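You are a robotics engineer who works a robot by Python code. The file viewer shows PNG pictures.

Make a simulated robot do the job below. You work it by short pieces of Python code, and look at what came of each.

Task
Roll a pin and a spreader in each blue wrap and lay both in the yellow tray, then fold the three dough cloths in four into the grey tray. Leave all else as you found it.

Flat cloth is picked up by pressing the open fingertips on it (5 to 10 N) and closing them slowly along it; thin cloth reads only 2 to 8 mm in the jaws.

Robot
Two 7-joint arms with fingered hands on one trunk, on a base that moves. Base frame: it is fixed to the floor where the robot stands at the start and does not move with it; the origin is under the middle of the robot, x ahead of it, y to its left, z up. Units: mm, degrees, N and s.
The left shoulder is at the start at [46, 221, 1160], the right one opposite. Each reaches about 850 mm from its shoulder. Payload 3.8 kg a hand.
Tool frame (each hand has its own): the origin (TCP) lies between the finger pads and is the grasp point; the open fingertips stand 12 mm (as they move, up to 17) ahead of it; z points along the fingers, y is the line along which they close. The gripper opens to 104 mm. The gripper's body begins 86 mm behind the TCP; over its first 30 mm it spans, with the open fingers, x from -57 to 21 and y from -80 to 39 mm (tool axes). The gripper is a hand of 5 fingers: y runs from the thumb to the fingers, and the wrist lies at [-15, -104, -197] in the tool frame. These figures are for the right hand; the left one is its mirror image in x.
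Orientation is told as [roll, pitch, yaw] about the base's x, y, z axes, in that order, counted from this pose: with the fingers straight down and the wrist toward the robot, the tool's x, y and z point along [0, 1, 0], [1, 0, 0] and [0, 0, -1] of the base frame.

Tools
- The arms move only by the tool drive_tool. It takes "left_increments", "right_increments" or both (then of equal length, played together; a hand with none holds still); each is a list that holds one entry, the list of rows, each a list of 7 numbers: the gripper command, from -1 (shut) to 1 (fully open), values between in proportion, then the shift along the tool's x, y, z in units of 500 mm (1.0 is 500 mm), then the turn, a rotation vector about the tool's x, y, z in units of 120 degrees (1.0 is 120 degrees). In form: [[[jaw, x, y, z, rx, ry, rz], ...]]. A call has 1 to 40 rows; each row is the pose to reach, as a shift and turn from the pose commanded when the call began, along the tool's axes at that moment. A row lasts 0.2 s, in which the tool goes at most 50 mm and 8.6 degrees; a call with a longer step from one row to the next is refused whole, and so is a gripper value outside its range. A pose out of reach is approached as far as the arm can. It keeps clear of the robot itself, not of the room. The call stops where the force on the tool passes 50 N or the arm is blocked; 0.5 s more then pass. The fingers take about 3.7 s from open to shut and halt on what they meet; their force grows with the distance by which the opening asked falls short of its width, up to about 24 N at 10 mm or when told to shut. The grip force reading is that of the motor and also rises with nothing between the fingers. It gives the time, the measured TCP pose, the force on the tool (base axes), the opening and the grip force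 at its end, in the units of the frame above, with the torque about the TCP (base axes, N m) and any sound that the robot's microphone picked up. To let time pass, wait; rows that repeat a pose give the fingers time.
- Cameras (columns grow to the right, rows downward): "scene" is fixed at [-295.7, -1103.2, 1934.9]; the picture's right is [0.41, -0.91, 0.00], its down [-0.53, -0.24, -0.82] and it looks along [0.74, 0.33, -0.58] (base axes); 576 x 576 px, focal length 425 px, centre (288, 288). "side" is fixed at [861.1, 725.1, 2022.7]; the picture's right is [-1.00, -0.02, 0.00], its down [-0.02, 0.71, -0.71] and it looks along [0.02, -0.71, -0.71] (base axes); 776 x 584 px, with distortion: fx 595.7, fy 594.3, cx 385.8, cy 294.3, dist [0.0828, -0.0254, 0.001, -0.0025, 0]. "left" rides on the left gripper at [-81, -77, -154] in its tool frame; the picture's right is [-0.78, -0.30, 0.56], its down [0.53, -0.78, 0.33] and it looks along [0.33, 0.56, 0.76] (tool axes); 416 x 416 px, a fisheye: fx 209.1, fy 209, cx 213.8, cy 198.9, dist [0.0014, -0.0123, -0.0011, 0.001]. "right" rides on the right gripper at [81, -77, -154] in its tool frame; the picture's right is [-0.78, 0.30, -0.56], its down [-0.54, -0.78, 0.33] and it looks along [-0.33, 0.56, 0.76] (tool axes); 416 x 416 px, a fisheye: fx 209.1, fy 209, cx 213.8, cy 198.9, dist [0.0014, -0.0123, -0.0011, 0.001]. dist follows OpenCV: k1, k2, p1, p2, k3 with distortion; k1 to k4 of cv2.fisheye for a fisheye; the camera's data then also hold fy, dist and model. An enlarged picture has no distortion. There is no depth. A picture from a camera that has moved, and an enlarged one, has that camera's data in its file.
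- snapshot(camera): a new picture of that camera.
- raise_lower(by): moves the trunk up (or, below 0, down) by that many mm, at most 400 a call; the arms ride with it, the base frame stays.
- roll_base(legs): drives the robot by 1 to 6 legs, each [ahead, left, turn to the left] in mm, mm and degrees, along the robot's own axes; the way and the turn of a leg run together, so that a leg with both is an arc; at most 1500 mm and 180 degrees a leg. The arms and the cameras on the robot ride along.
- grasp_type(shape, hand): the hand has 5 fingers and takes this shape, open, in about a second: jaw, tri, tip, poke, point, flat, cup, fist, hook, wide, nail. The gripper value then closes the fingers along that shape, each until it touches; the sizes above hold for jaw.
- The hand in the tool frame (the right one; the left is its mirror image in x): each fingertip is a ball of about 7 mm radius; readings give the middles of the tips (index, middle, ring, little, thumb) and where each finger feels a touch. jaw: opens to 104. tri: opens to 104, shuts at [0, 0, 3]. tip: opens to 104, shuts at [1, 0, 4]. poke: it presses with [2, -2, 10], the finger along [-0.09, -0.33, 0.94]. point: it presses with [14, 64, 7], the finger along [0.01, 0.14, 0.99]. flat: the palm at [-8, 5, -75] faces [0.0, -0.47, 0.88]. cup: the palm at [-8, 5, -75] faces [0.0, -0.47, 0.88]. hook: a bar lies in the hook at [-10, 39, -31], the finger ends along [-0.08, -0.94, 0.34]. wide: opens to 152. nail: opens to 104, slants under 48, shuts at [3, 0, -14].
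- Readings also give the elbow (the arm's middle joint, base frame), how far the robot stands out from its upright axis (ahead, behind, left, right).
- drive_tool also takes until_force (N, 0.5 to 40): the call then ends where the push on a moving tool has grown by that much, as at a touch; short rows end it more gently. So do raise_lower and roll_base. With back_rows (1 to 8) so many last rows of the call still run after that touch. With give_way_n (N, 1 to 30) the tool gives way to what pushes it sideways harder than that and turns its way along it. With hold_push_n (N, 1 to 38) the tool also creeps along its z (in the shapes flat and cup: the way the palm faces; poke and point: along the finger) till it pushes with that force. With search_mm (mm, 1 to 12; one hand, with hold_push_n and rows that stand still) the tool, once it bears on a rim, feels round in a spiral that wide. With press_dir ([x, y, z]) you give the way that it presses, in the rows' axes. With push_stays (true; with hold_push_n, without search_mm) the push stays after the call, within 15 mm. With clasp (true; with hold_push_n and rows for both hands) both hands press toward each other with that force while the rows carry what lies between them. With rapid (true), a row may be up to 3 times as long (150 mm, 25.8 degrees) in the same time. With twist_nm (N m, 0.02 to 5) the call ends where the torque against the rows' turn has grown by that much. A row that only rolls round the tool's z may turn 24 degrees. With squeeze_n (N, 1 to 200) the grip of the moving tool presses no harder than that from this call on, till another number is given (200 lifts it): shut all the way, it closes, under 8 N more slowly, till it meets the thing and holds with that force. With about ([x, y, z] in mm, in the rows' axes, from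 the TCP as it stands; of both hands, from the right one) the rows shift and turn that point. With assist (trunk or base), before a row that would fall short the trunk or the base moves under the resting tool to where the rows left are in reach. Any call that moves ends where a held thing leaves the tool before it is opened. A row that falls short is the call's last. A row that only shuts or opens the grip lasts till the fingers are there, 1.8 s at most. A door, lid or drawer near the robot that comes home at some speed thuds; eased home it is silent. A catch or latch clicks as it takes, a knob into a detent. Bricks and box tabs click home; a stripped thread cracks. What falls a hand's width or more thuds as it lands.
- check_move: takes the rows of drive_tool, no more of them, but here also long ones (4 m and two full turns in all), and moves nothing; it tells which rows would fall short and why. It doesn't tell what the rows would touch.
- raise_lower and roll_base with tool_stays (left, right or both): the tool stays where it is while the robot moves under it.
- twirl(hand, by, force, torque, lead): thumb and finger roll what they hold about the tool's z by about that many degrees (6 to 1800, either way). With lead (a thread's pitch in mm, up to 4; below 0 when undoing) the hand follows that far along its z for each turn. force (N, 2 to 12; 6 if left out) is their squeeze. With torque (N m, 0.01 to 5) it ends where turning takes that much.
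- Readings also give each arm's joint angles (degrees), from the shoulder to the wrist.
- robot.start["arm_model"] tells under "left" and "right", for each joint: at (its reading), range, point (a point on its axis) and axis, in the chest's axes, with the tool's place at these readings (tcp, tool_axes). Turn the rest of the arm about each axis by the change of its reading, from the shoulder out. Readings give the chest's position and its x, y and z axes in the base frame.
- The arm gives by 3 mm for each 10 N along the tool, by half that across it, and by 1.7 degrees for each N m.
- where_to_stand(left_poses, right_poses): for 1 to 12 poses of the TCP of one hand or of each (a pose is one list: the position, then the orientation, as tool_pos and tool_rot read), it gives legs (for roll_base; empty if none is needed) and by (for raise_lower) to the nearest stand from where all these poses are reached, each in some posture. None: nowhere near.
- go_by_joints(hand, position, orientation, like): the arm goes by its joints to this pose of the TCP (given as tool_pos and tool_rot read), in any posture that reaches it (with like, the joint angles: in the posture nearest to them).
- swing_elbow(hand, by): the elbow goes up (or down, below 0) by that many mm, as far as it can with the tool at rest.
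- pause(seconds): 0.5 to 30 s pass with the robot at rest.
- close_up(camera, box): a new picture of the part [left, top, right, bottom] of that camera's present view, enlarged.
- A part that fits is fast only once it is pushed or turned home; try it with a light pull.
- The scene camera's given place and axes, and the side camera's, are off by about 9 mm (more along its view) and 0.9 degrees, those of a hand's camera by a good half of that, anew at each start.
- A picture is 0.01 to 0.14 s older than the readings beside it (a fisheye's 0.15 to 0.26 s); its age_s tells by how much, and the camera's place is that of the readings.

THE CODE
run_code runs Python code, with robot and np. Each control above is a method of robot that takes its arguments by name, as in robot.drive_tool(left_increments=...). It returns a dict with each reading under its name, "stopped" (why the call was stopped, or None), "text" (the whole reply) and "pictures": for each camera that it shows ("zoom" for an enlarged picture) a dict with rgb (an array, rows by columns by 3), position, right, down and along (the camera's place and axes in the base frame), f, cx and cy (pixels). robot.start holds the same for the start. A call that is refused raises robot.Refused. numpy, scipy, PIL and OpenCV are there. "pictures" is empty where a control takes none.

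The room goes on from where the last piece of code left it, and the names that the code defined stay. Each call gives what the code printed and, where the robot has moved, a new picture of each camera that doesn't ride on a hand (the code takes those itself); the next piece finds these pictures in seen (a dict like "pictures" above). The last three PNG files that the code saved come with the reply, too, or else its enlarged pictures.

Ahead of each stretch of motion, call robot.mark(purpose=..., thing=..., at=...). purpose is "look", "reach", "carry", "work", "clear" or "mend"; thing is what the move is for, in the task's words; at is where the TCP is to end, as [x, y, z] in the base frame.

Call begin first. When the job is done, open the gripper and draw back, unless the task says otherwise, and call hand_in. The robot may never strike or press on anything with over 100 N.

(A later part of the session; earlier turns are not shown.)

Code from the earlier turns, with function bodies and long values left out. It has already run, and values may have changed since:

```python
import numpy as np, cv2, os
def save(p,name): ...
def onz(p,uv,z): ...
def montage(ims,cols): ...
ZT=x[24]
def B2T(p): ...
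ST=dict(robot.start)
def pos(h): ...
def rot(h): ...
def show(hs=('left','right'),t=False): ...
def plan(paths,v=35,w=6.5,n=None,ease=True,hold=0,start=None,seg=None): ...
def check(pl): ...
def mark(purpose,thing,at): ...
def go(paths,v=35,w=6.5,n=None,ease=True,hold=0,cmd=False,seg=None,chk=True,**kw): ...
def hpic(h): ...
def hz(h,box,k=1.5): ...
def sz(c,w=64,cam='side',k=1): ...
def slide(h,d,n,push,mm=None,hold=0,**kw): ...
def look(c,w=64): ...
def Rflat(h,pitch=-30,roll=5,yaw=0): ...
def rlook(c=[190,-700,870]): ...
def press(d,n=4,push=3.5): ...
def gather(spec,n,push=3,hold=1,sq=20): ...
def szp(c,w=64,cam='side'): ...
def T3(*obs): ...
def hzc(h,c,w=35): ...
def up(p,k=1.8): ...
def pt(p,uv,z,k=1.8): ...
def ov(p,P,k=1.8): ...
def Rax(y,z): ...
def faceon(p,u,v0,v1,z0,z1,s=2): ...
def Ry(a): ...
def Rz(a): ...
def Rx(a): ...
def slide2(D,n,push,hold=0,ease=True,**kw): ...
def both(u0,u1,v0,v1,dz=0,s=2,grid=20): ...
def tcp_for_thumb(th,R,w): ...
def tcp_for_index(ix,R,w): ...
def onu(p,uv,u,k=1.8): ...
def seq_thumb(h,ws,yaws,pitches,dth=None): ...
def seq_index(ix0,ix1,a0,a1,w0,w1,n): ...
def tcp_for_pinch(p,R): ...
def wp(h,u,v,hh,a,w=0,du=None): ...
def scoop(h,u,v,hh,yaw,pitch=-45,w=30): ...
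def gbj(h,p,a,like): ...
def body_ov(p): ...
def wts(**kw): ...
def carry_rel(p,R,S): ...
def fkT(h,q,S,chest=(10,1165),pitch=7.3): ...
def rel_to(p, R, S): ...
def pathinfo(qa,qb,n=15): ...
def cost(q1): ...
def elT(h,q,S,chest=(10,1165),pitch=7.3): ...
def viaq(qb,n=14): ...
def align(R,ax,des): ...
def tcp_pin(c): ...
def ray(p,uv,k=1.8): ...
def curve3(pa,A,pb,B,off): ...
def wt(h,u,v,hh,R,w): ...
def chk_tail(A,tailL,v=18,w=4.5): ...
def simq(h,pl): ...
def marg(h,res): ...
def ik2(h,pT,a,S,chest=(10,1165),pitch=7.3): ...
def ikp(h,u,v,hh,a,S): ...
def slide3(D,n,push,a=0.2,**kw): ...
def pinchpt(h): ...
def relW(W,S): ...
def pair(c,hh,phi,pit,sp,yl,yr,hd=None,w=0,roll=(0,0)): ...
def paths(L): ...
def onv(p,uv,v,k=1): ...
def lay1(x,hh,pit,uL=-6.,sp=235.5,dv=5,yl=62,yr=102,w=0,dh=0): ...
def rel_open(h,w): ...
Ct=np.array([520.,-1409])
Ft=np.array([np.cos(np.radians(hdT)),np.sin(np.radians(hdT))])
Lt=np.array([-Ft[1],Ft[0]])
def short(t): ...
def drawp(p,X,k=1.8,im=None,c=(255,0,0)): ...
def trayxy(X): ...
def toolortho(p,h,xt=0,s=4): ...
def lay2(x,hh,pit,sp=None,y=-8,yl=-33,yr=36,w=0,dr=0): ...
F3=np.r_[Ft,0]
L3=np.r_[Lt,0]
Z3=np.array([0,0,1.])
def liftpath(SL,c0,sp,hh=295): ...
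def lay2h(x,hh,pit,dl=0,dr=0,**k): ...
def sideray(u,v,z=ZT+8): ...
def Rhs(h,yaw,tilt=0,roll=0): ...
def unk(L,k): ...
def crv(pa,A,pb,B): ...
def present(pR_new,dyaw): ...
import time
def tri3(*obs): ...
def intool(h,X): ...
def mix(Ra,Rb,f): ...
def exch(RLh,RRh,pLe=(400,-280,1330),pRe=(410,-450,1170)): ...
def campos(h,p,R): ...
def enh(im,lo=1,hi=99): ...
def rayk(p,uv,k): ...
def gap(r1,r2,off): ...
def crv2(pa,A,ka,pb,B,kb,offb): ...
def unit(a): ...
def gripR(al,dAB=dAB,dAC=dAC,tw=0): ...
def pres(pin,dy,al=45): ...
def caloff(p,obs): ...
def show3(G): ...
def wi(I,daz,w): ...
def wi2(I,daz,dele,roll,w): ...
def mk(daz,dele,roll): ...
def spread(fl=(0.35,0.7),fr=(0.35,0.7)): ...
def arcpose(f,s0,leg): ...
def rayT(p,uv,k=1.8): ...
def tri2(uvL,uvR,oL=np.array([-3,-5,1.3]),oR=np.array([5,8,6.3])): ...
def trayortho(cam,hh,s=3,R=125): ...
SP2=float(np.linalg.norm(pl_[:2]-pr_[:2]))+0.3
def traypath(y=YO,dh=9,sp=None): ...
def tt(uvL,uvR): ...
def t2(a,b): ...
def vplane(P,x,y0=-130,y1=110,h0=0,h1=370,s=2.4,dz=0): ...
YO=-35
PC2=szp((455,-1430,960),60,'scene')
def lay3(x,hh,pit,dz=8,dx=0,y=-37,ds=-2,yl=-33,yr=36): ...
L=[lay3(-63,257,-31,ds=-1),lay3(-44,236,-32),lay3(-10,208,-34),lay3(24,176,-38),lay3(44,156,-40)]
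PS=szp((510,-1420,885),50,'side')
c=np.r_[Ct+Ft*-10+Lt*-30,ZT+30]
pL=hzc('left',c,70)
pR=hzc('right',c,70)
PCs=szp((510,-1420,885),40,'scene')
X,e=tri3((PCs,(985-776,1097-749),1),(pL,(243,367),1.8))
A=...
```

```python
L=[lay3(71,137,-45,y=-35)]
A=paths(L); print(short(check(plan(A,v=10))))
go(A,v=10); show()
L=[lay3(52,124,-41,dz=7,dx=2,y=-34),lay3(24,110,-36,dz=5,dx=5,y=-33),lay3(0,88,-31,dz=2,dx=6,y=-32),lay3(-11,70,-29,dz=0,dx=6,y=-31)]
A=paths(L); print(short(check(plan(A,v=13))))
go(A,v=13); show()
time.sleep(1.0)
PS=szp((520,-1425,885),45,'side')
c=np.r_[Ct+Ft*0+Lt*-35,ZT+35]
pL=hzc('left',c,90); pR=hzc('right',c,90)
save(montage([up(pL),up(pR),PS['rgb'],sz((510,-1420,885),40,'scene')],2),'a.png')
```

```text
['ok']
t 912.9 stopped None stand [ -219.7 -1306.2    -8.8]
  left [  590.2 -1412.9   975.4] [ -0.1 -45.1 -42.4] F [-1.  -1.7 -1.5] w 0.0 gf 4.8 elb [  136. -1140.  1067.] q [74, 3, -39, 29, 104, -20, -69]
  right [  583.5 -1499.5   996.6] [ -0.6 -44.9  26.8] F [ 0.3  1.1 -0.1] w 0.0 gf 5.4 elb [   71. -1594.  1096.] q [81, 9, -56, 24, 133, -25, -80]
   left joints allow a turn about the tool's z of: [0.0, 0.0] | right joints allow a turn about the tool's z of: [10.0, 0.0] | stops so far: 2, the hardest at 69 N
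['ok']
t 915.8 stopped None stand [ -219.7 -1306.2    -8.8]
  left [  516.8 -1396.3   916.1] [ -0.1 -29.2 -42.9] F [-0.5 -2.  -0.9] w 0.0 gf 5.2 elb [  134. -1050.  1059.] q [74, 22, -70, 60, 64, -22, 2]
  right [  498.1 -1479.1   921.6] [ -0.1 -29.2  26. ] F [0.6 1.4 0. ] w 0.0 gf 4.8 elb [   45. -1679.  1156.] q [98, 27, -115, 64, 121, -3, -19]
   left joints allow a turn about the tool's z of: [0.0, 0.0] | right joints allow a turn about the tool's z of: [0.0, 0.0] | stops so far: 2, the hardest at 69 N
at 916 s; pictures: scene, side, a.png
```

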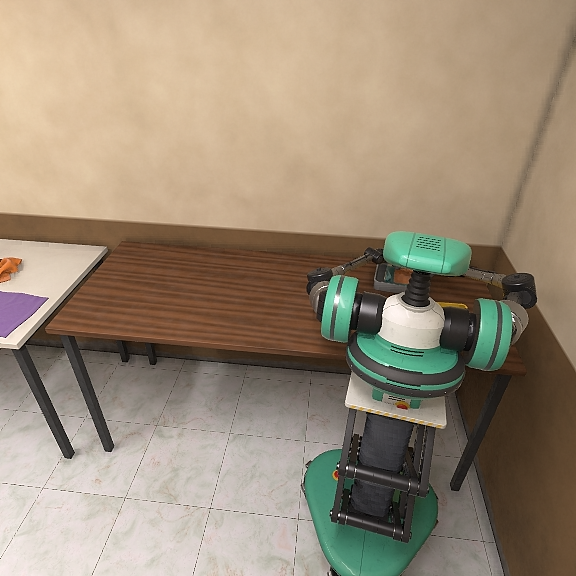

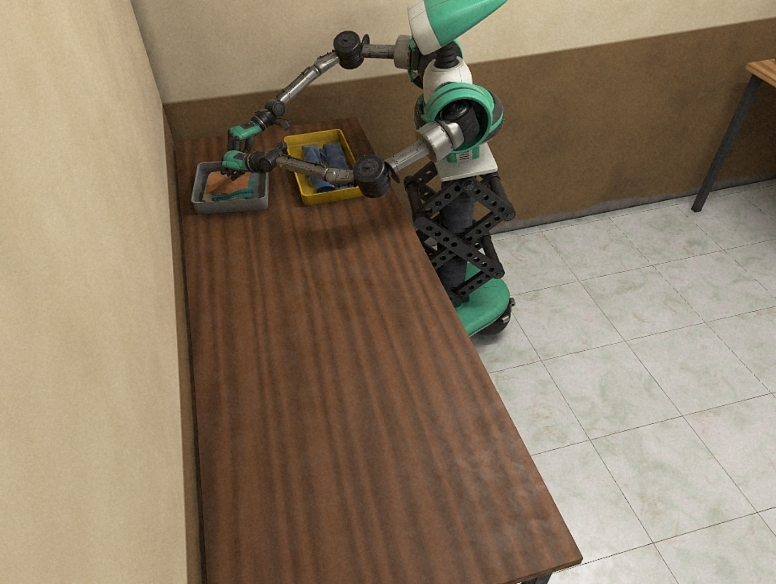

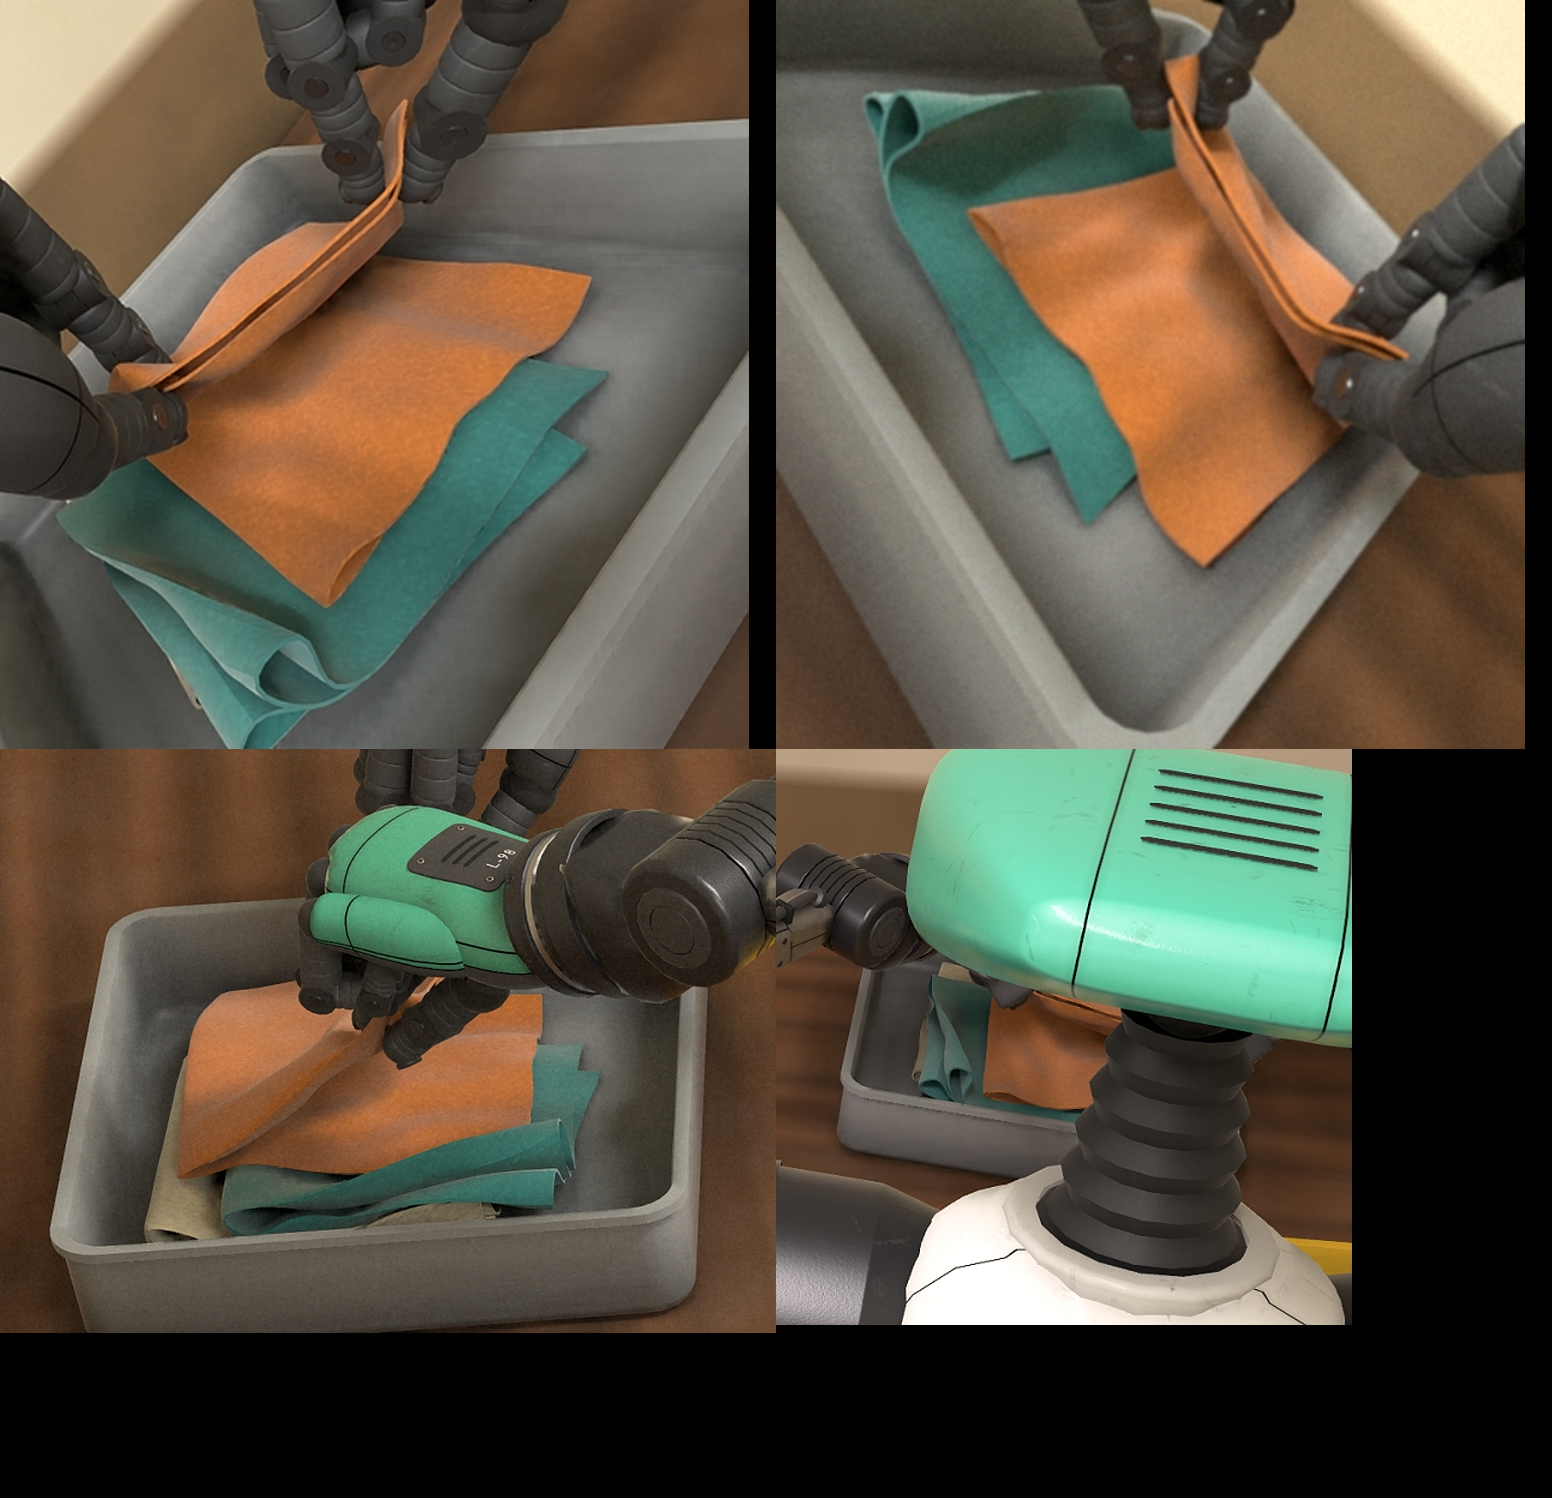

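```python
for nm,uv,hh in[('crease L',(180,429),38),('crease R',(197,270),25)]:
    print(nm,trayxy(B2T(onz(PS,np.array(uv,float),ZT+hh))))
L=[lay3(-20,55,-28,dz=-2,dx=5,y=-32,ds=-3),lay3(-27,43,-29,dz=-4,dx=4,y=-32,ds=-3)]
A=paths(L); print(short(check(plan(A,v=8))))
go(A,v=8); show(t=True)
time.sleep(1.0)
PS=szp((520,-1425,885),45,'side')
c=np.r_[Ct+Ft*-20+Lt*-35,ZT+30]
pL=hzc('left',c,90); pR=hzc('right',c,90)
save(montage([up(pL),up(pR),PS['rgb'],sz((510,-1420,885),40,'scene')],2),'a.png')
```

```text
crease L [77. 55.]
crease R [ 85. -74.]
['ok']
t 917.6 stopped None stand [ -219.7 -1306.2    -8.8]
  left [  497.7 -1394.9   893.7] [  0.  -28.8 -42.9] F [-0.6 -1.9 -1. ] w 0.0 gf 5.3 elb [  126. -1038.  1043.] q [70, 24, -69, 66, 55, -22, 10]
    tips [[502.5, -1401.2, 891.4], [481.0, -1367.8, 942.8], [488.2, -1353.4, 947.5], [494.0, -1340.9, 952.4], [493.9, -1390.7, 885.2]]
  right [  483.7 -1477.8   890.1] [  0.2 -28.8  25.9] F [0.6 1.3 0.1] w 0.0 gf 4.9 elb [   43. -1681.  1149.] q [97, 28, -118, 66, 121, 2, -18]
    tips [[488.5, -1473.7, 889.0], [460.5, -1500.5, 938.0], [463.3, -1515.9, 943.8], [464.9, -1527.8, 948.3], [478.2, -1481.5, 882.4]]
   left joints allow a turn about the tool's z of: [0.0, -110.0] | right joints allow a turn about the tool's z of: [0.0, 0.0] | stops so far: 2, the hardest at 69 N
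at 918 s; pictures: scene, side, a.png
```

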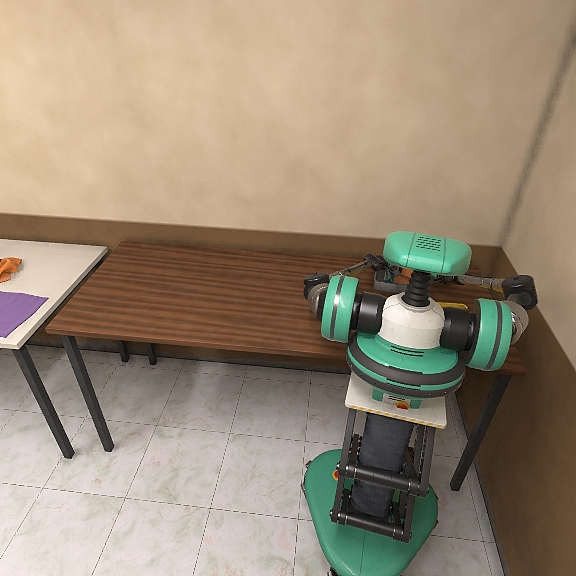

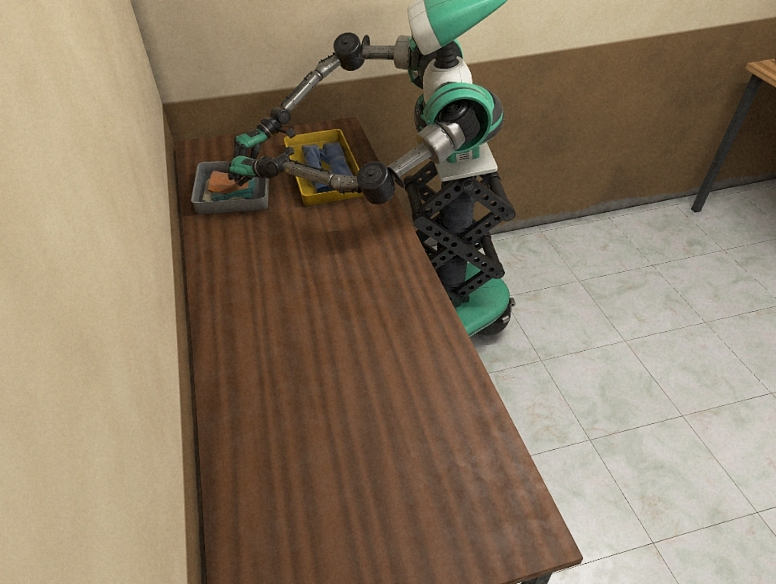

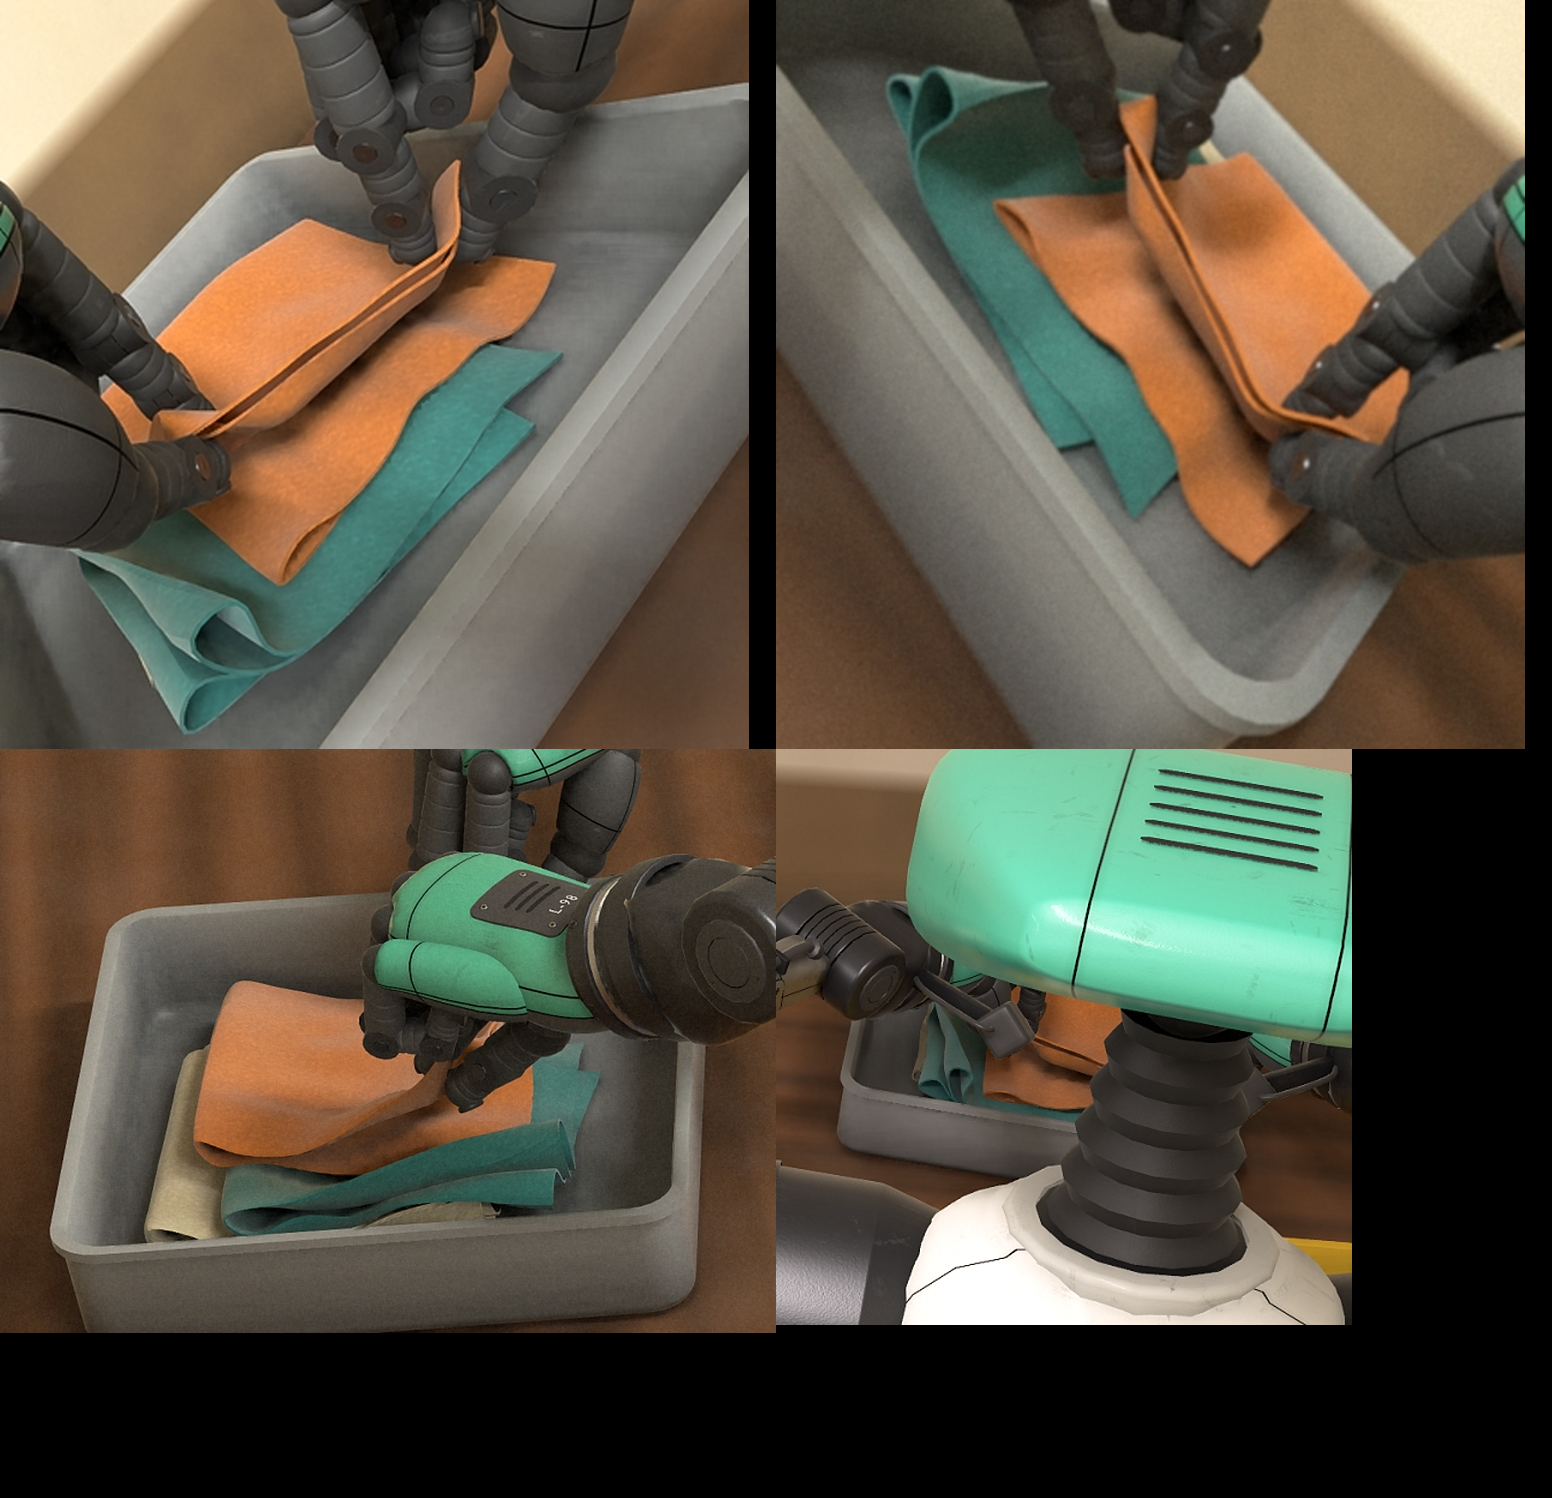

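```python
L=[lay3(-30,40,-41,dz=-4,dx=3,y=-32,ds=-3,yl=-32,yr=35)]
A=paths(L); print(short(check(plan(A,v=8,w=3))))
go(A,v=8,w=3); show(t=True)
if not ST['stopped']:
    oL=rel_open('left',16); oR=rel_open('right',16)
    W={'left':[(oL[0]-F3*14+L3*5+Z3*4,oL[1],16),(oL[0]-F3*28+L3*9+Z3*22,oL[1],16),(oL[0]-F3*45+L3*30+Z3*100,oL[1],16)],
       'right':[(oR[0]-F3*14-L3*4+Z3*5,oR[1],16),(oR[0]-F3*27-L3*8+Z3*26,oR[1],16),(oR[0]-F3*45-L3*30+Z3*104,oR[1],16)]}
    mark('clear','orange dough cloth',W['left'][-1][0])
    go({'left':[oL],'right':[oR]},n=3,ease=False,hold=1); show()
time.sleep(0.8)
PS=szp((520,-1425,885),45,'side')
pL=hzc('left',c,90); pR=hzc('right',c,90)
save(montage([up(pL),up(pR),PS['rgb'],sz((510,-1420,885),40,'scene')],2),'a.png')
```

```text
['ok']
t 919.5 stopped None stand [ -219.7 -1306.2    -8.8]
  left [  494.3 -1393.3   890.9] [  0.1 -41.3 -41.8] F [-0.7 -0.8 -1.4] w 0.0 gf 5.0 elb [   99. -1031.   999.] q [58, 24, -58, 69, 38, -10, 15]
    tips [[499.5, -1399.7, 890.3], [469.6, -1360.1, 932.2], [475.9, -1344.9, 935.9], [480.7, -1331.6, 939.7], [492.1, -1389.4, 882.2]]
  right [  482.6 -1478.7   890.7] [  0.2 -41.   25.3] F [1.4 0.4 4.9] w 0.0 gf 5.1 elb [   23. -1700.  1100.] q [85, 33, -104, 69, 104, 11, -15]
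    tips [[487.5, -1474.6, 890.9], [450.7, -1505.2, 931.0], [452.3, -1521.1, 935.8], [453.0, -1533.4, 939.4], [478.6, -1481.6, 881.7]]
   right_touch: [-, -, -, -, [-0.8, -35.6, -43.0]] | left joints allow a turn about the tool's z of: [0.0, -50.0] | right joints allow a turn about the tool's z of: [0.0, 0.0] | stops so far: 2, the hardest at 69 N
t 920.9 stopped None stand [ -219.7 -1306.2    -8.8]
  left [  499.  -1397.8   896.3] [  0.  -41.2 -41.8] F [-1.  -0.7 -1.1] w 18.0 gf 0.1 elb [  104. -1036.  1003.] q [59, 24, -59, 68, 38, -10, 15]
  right [  488.1 -1475.5   894.5] [  0.2 -40.9  25.2] F [1.1 1.9 3. ] w 19.6 gf 0.0 elb [   26. -1696.  1101.] q [85, 32, -104, 68, 103, 11, -14]
   right_touch: [-, -, -, -, [-2.8, -44.6, -44.6]] | left joints allow a turn about the tool's z of: [0.0, -50.0] | right joints allow a turn about the tool's z of: [0.0, 0.0] | stops so far: 2, the hardest at 69 N
at 921 s; pictures: scene, side, a.png
```

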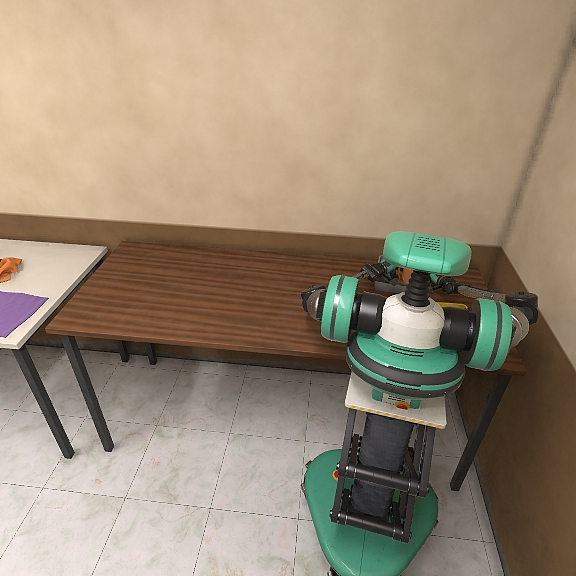

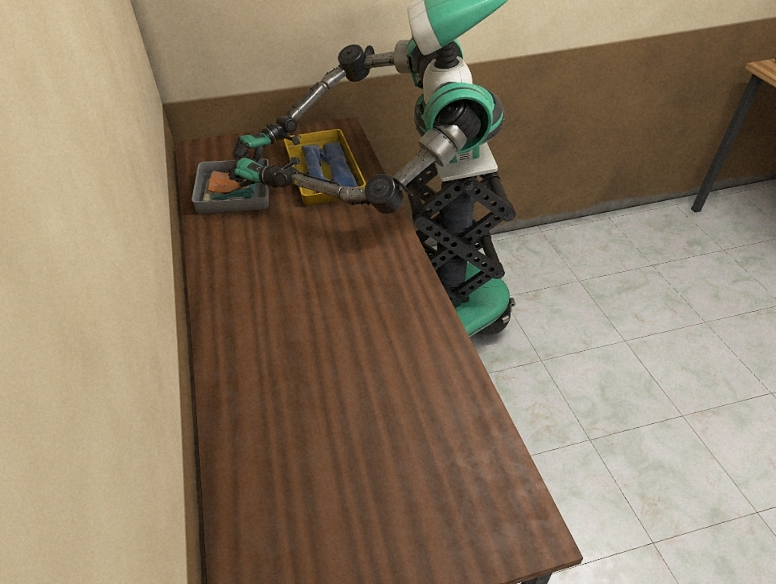

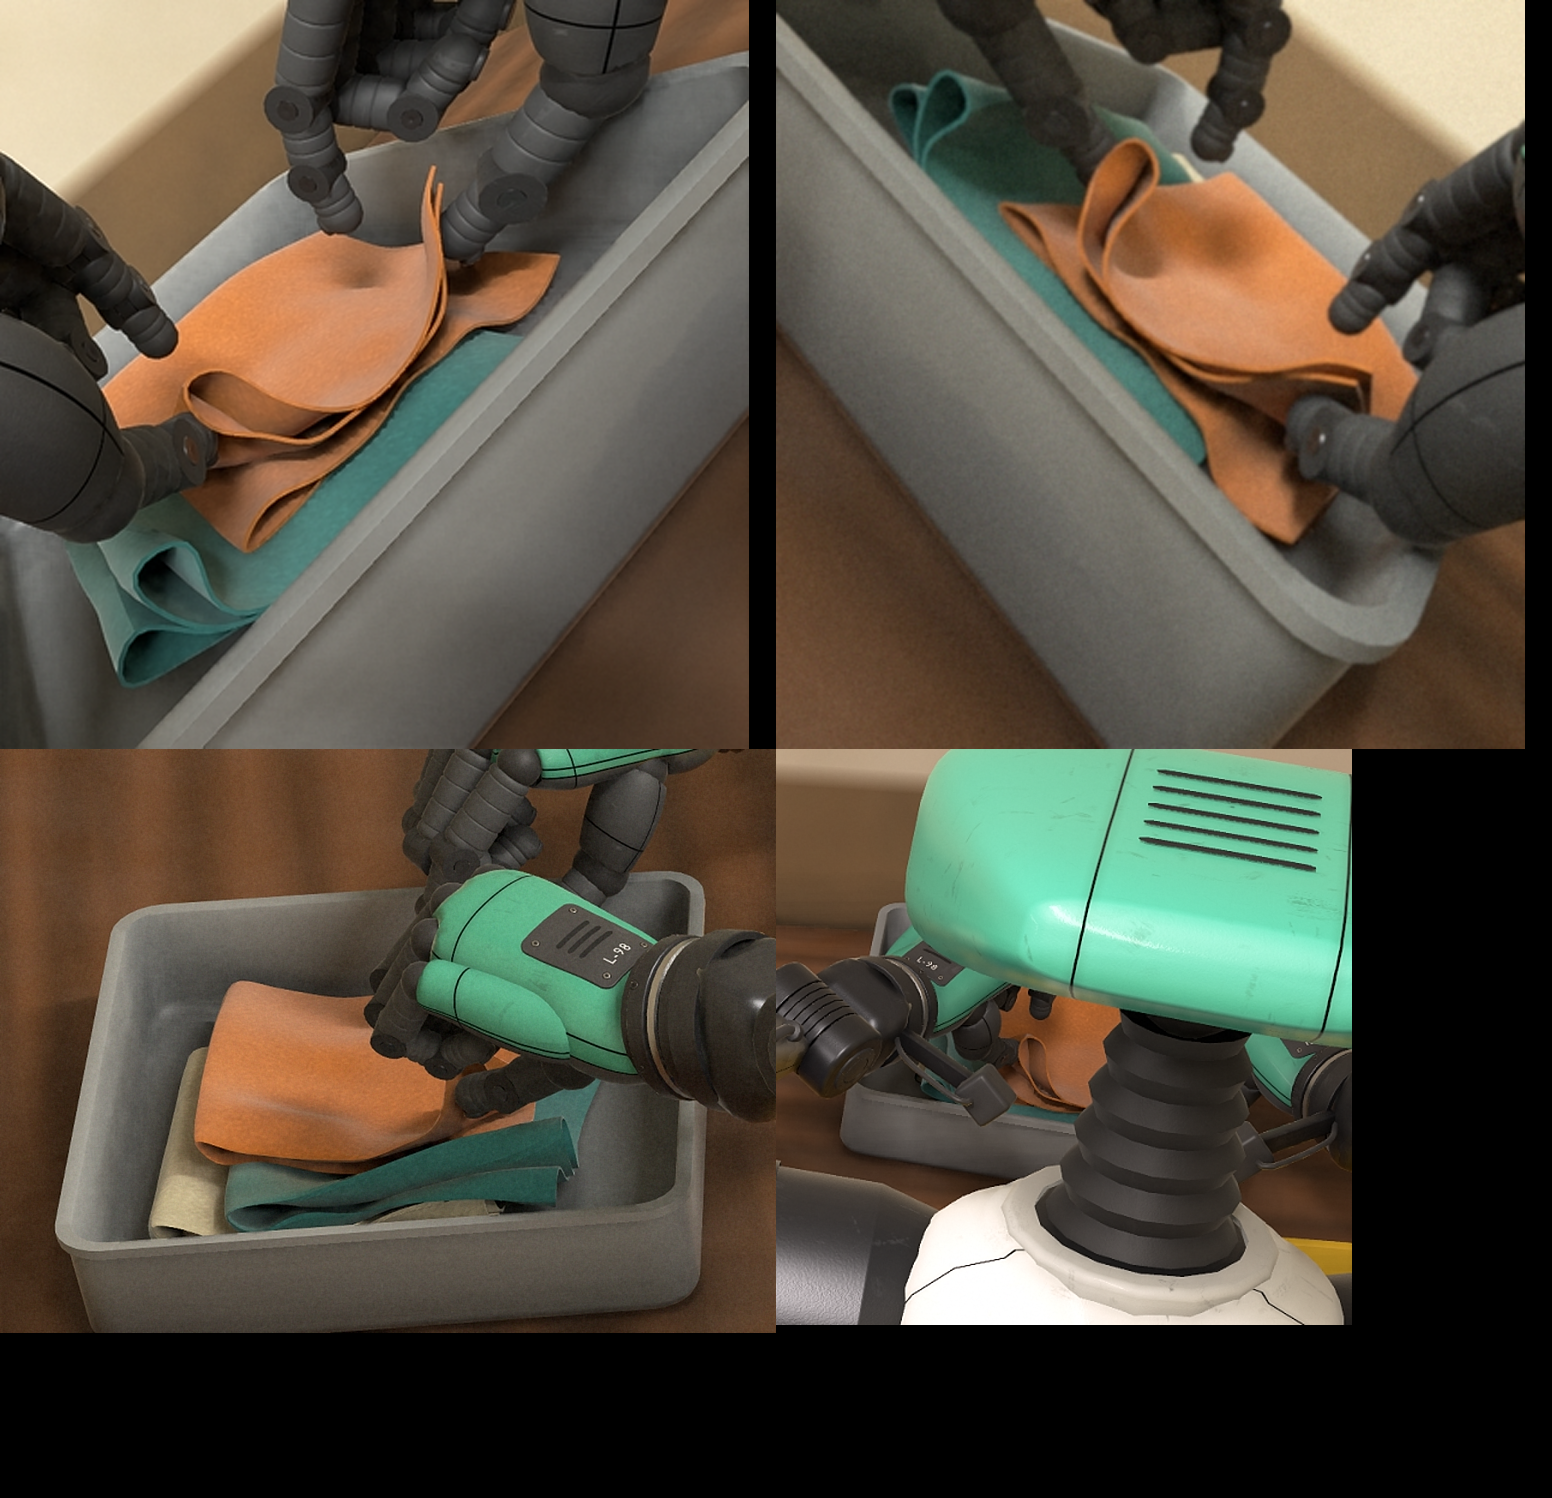

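```python
pl_,pr_=pos('left'),pos('right'); Rl,Rr=rot('left'),rot('right')
W={'left':[(pl_-F3*10+L3*11+Z3*4,Rl,18),(pl_-F3*22+L3*18+Z3*28,Rl,18),(pl_-F3*45+L3*34+Z3*100,Rl,18)],
   'right':[(pr_-F3*13+L3*1+Z3*7,Rr,19),(pr_-F3*26+Z3*30,Rr,19),(pr_-F3*45-L3*26+Z3*104,Rr,19)]}
print(short(check(plan(W,v=12))))
mark('clear','orange dough cloth',W['left'][-1][0])
go(W,v=12); show()
time.sleep(1.5)
PS=szp((520,-1425,875),45,'side')
c=np.r_[Ct+Ft*0+Lt*-20,ZT+30]
pL=hzc('left',c,80); pR=hzc('right',c,80)
save(montage([up(pL),up(pR),PS['rgb'],sz((510,-1420,885),40,'scene')],2),'a.png')
```

```text
['ok']
t 924.0 stopped None stand [ -219.7 -1306.2    -8.8]
  left [  460.3 -1356.9   996.3] [  0.2 -41.3 -41.8] F [-0.9 -0.7 -1.3] w 18.7 gf 0.1 elb [  89. -974. 1017.] q [57, 36, -50, 92, 38, -26, 20]
  right [  438.1 -1493.9   996.2] [  0.1 -41.3  25.3] F [ 0.2  0.3 -0.4] w 18.3 gf 0.0 elb [  -12. -1746.  1194.] q [109, 44, -120, 91, 140, 13, -39]
   left joints allow a turn about the tool's z of: [10.0, -200.0] | right joints allow a turn about the tool's z of: [20.0, -10.0] | stops so far: 2, the hardest at 69 N
at 924 s; pictures: scene, side, a.png
```

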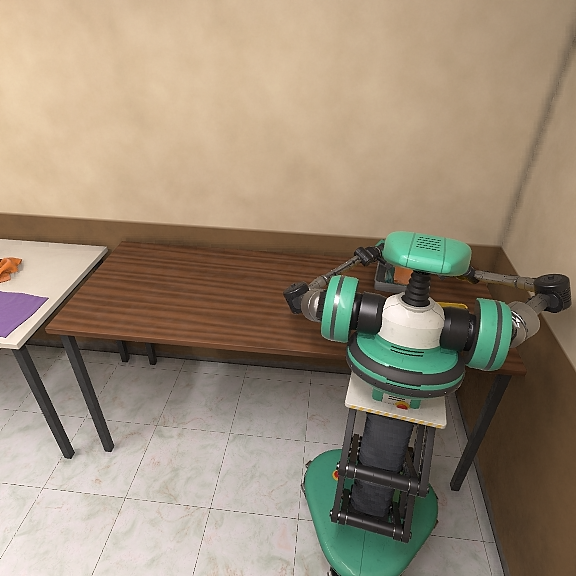

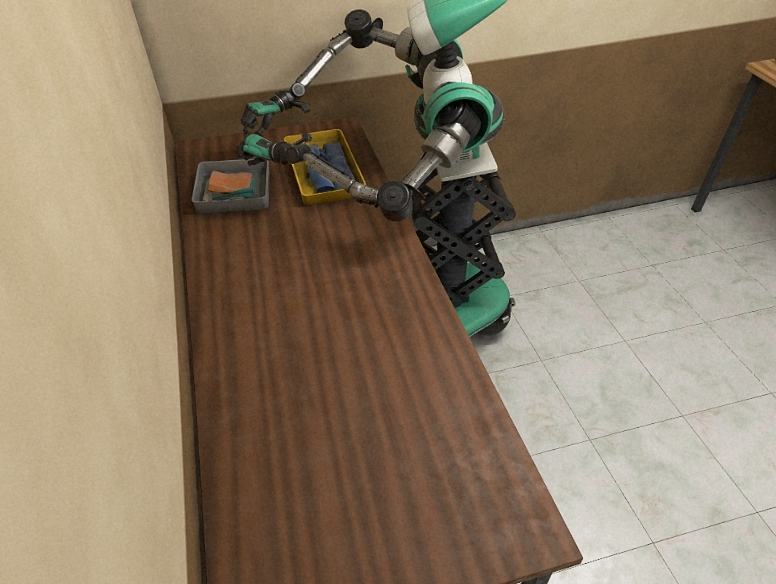

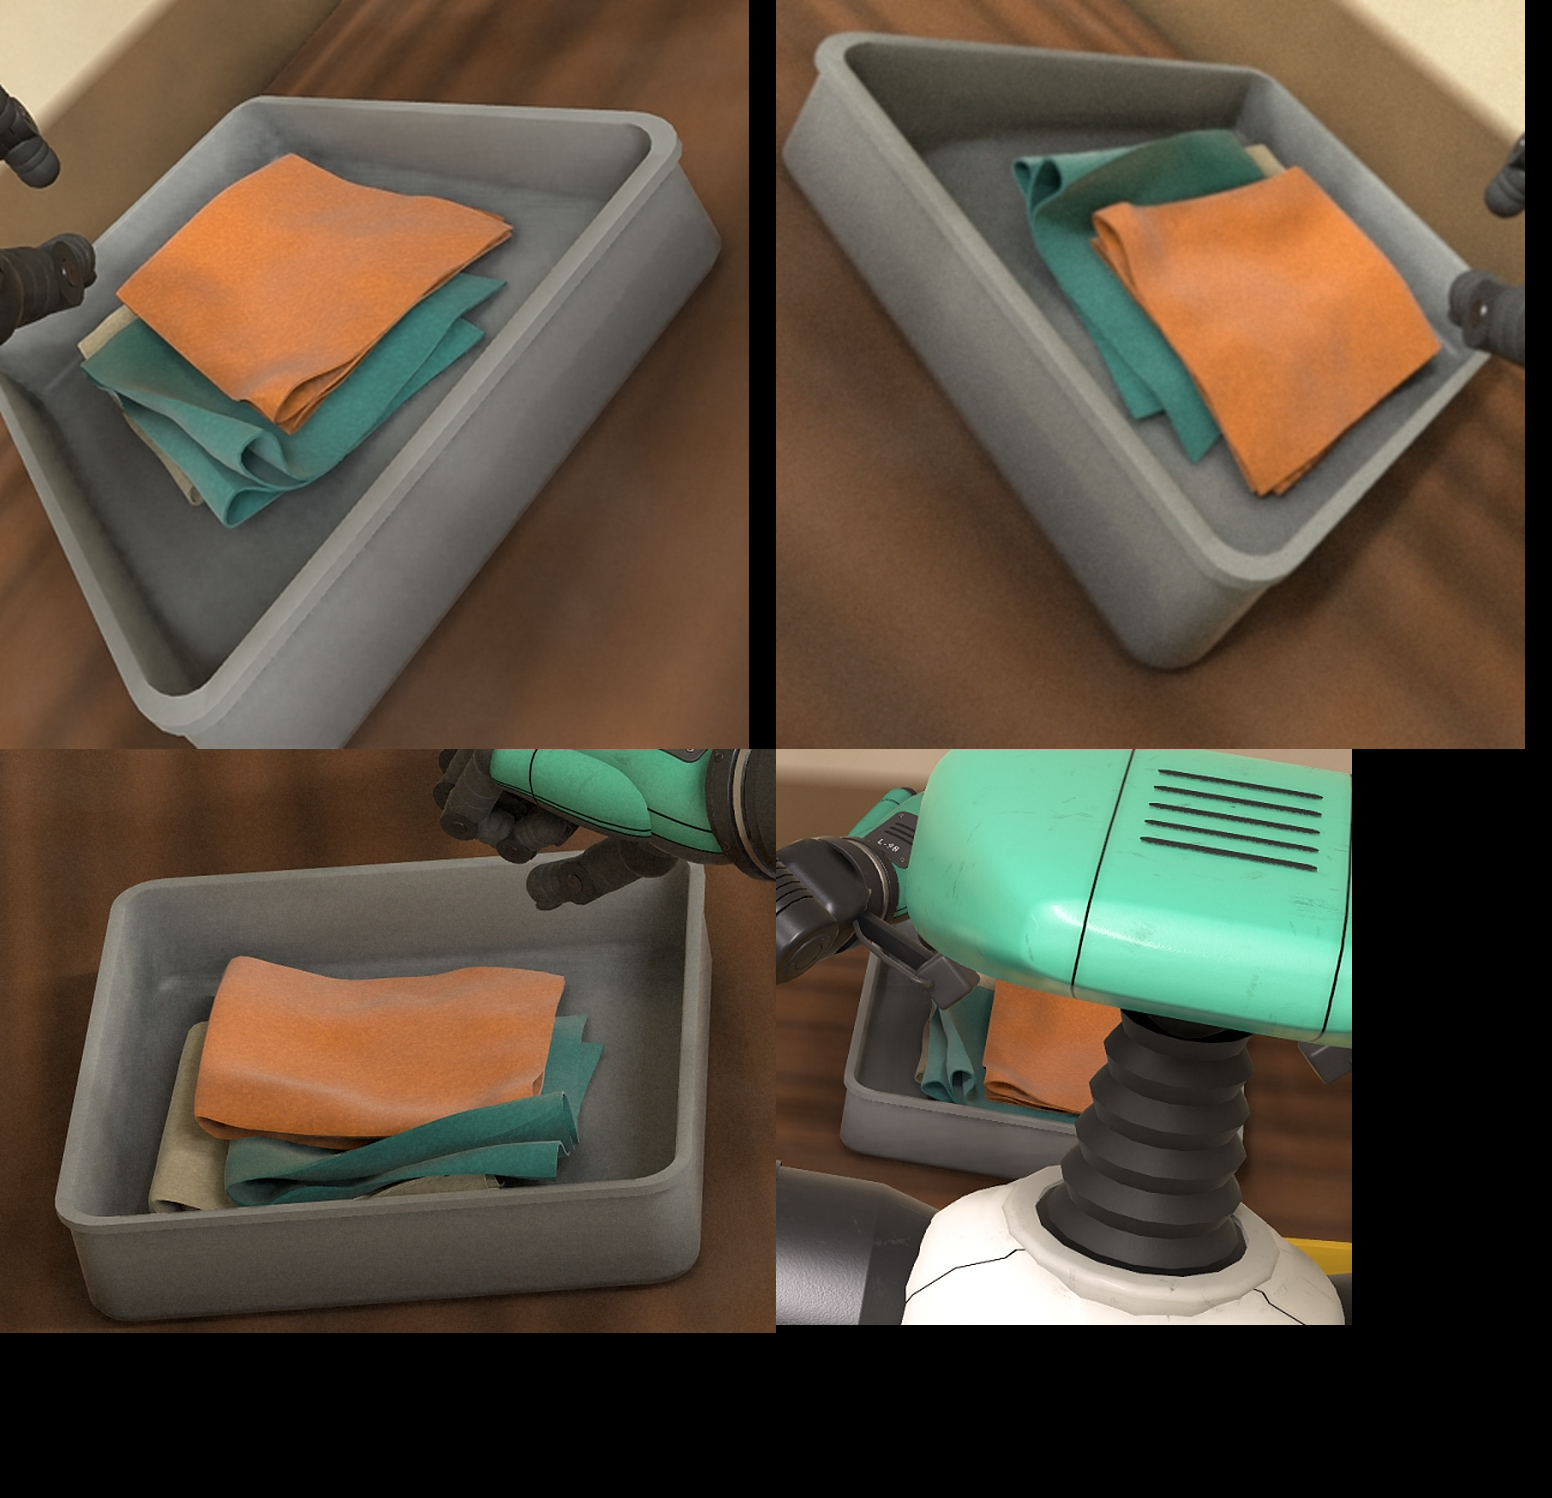

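```python
a=sz((205,-1450,870),60,'side'); b=trayortho('side',49,s=2.3)
P0=robot.start['pictures']
s0=P0['side']['rgb']; s1=robot.snapshot(camera='side')['pictures']['side']['rgb']
save(montage([a,b,s0,s1],2),'a.png')
save(montage([up(hpic('left')),up(hpic('right')),P0['scene']['rgb'],robot.snapshot(camera='scene')['pictures']['scene']['rgb']],2),'b.png')
```

```text
at 924 s; pictures: a.png, b.png
```

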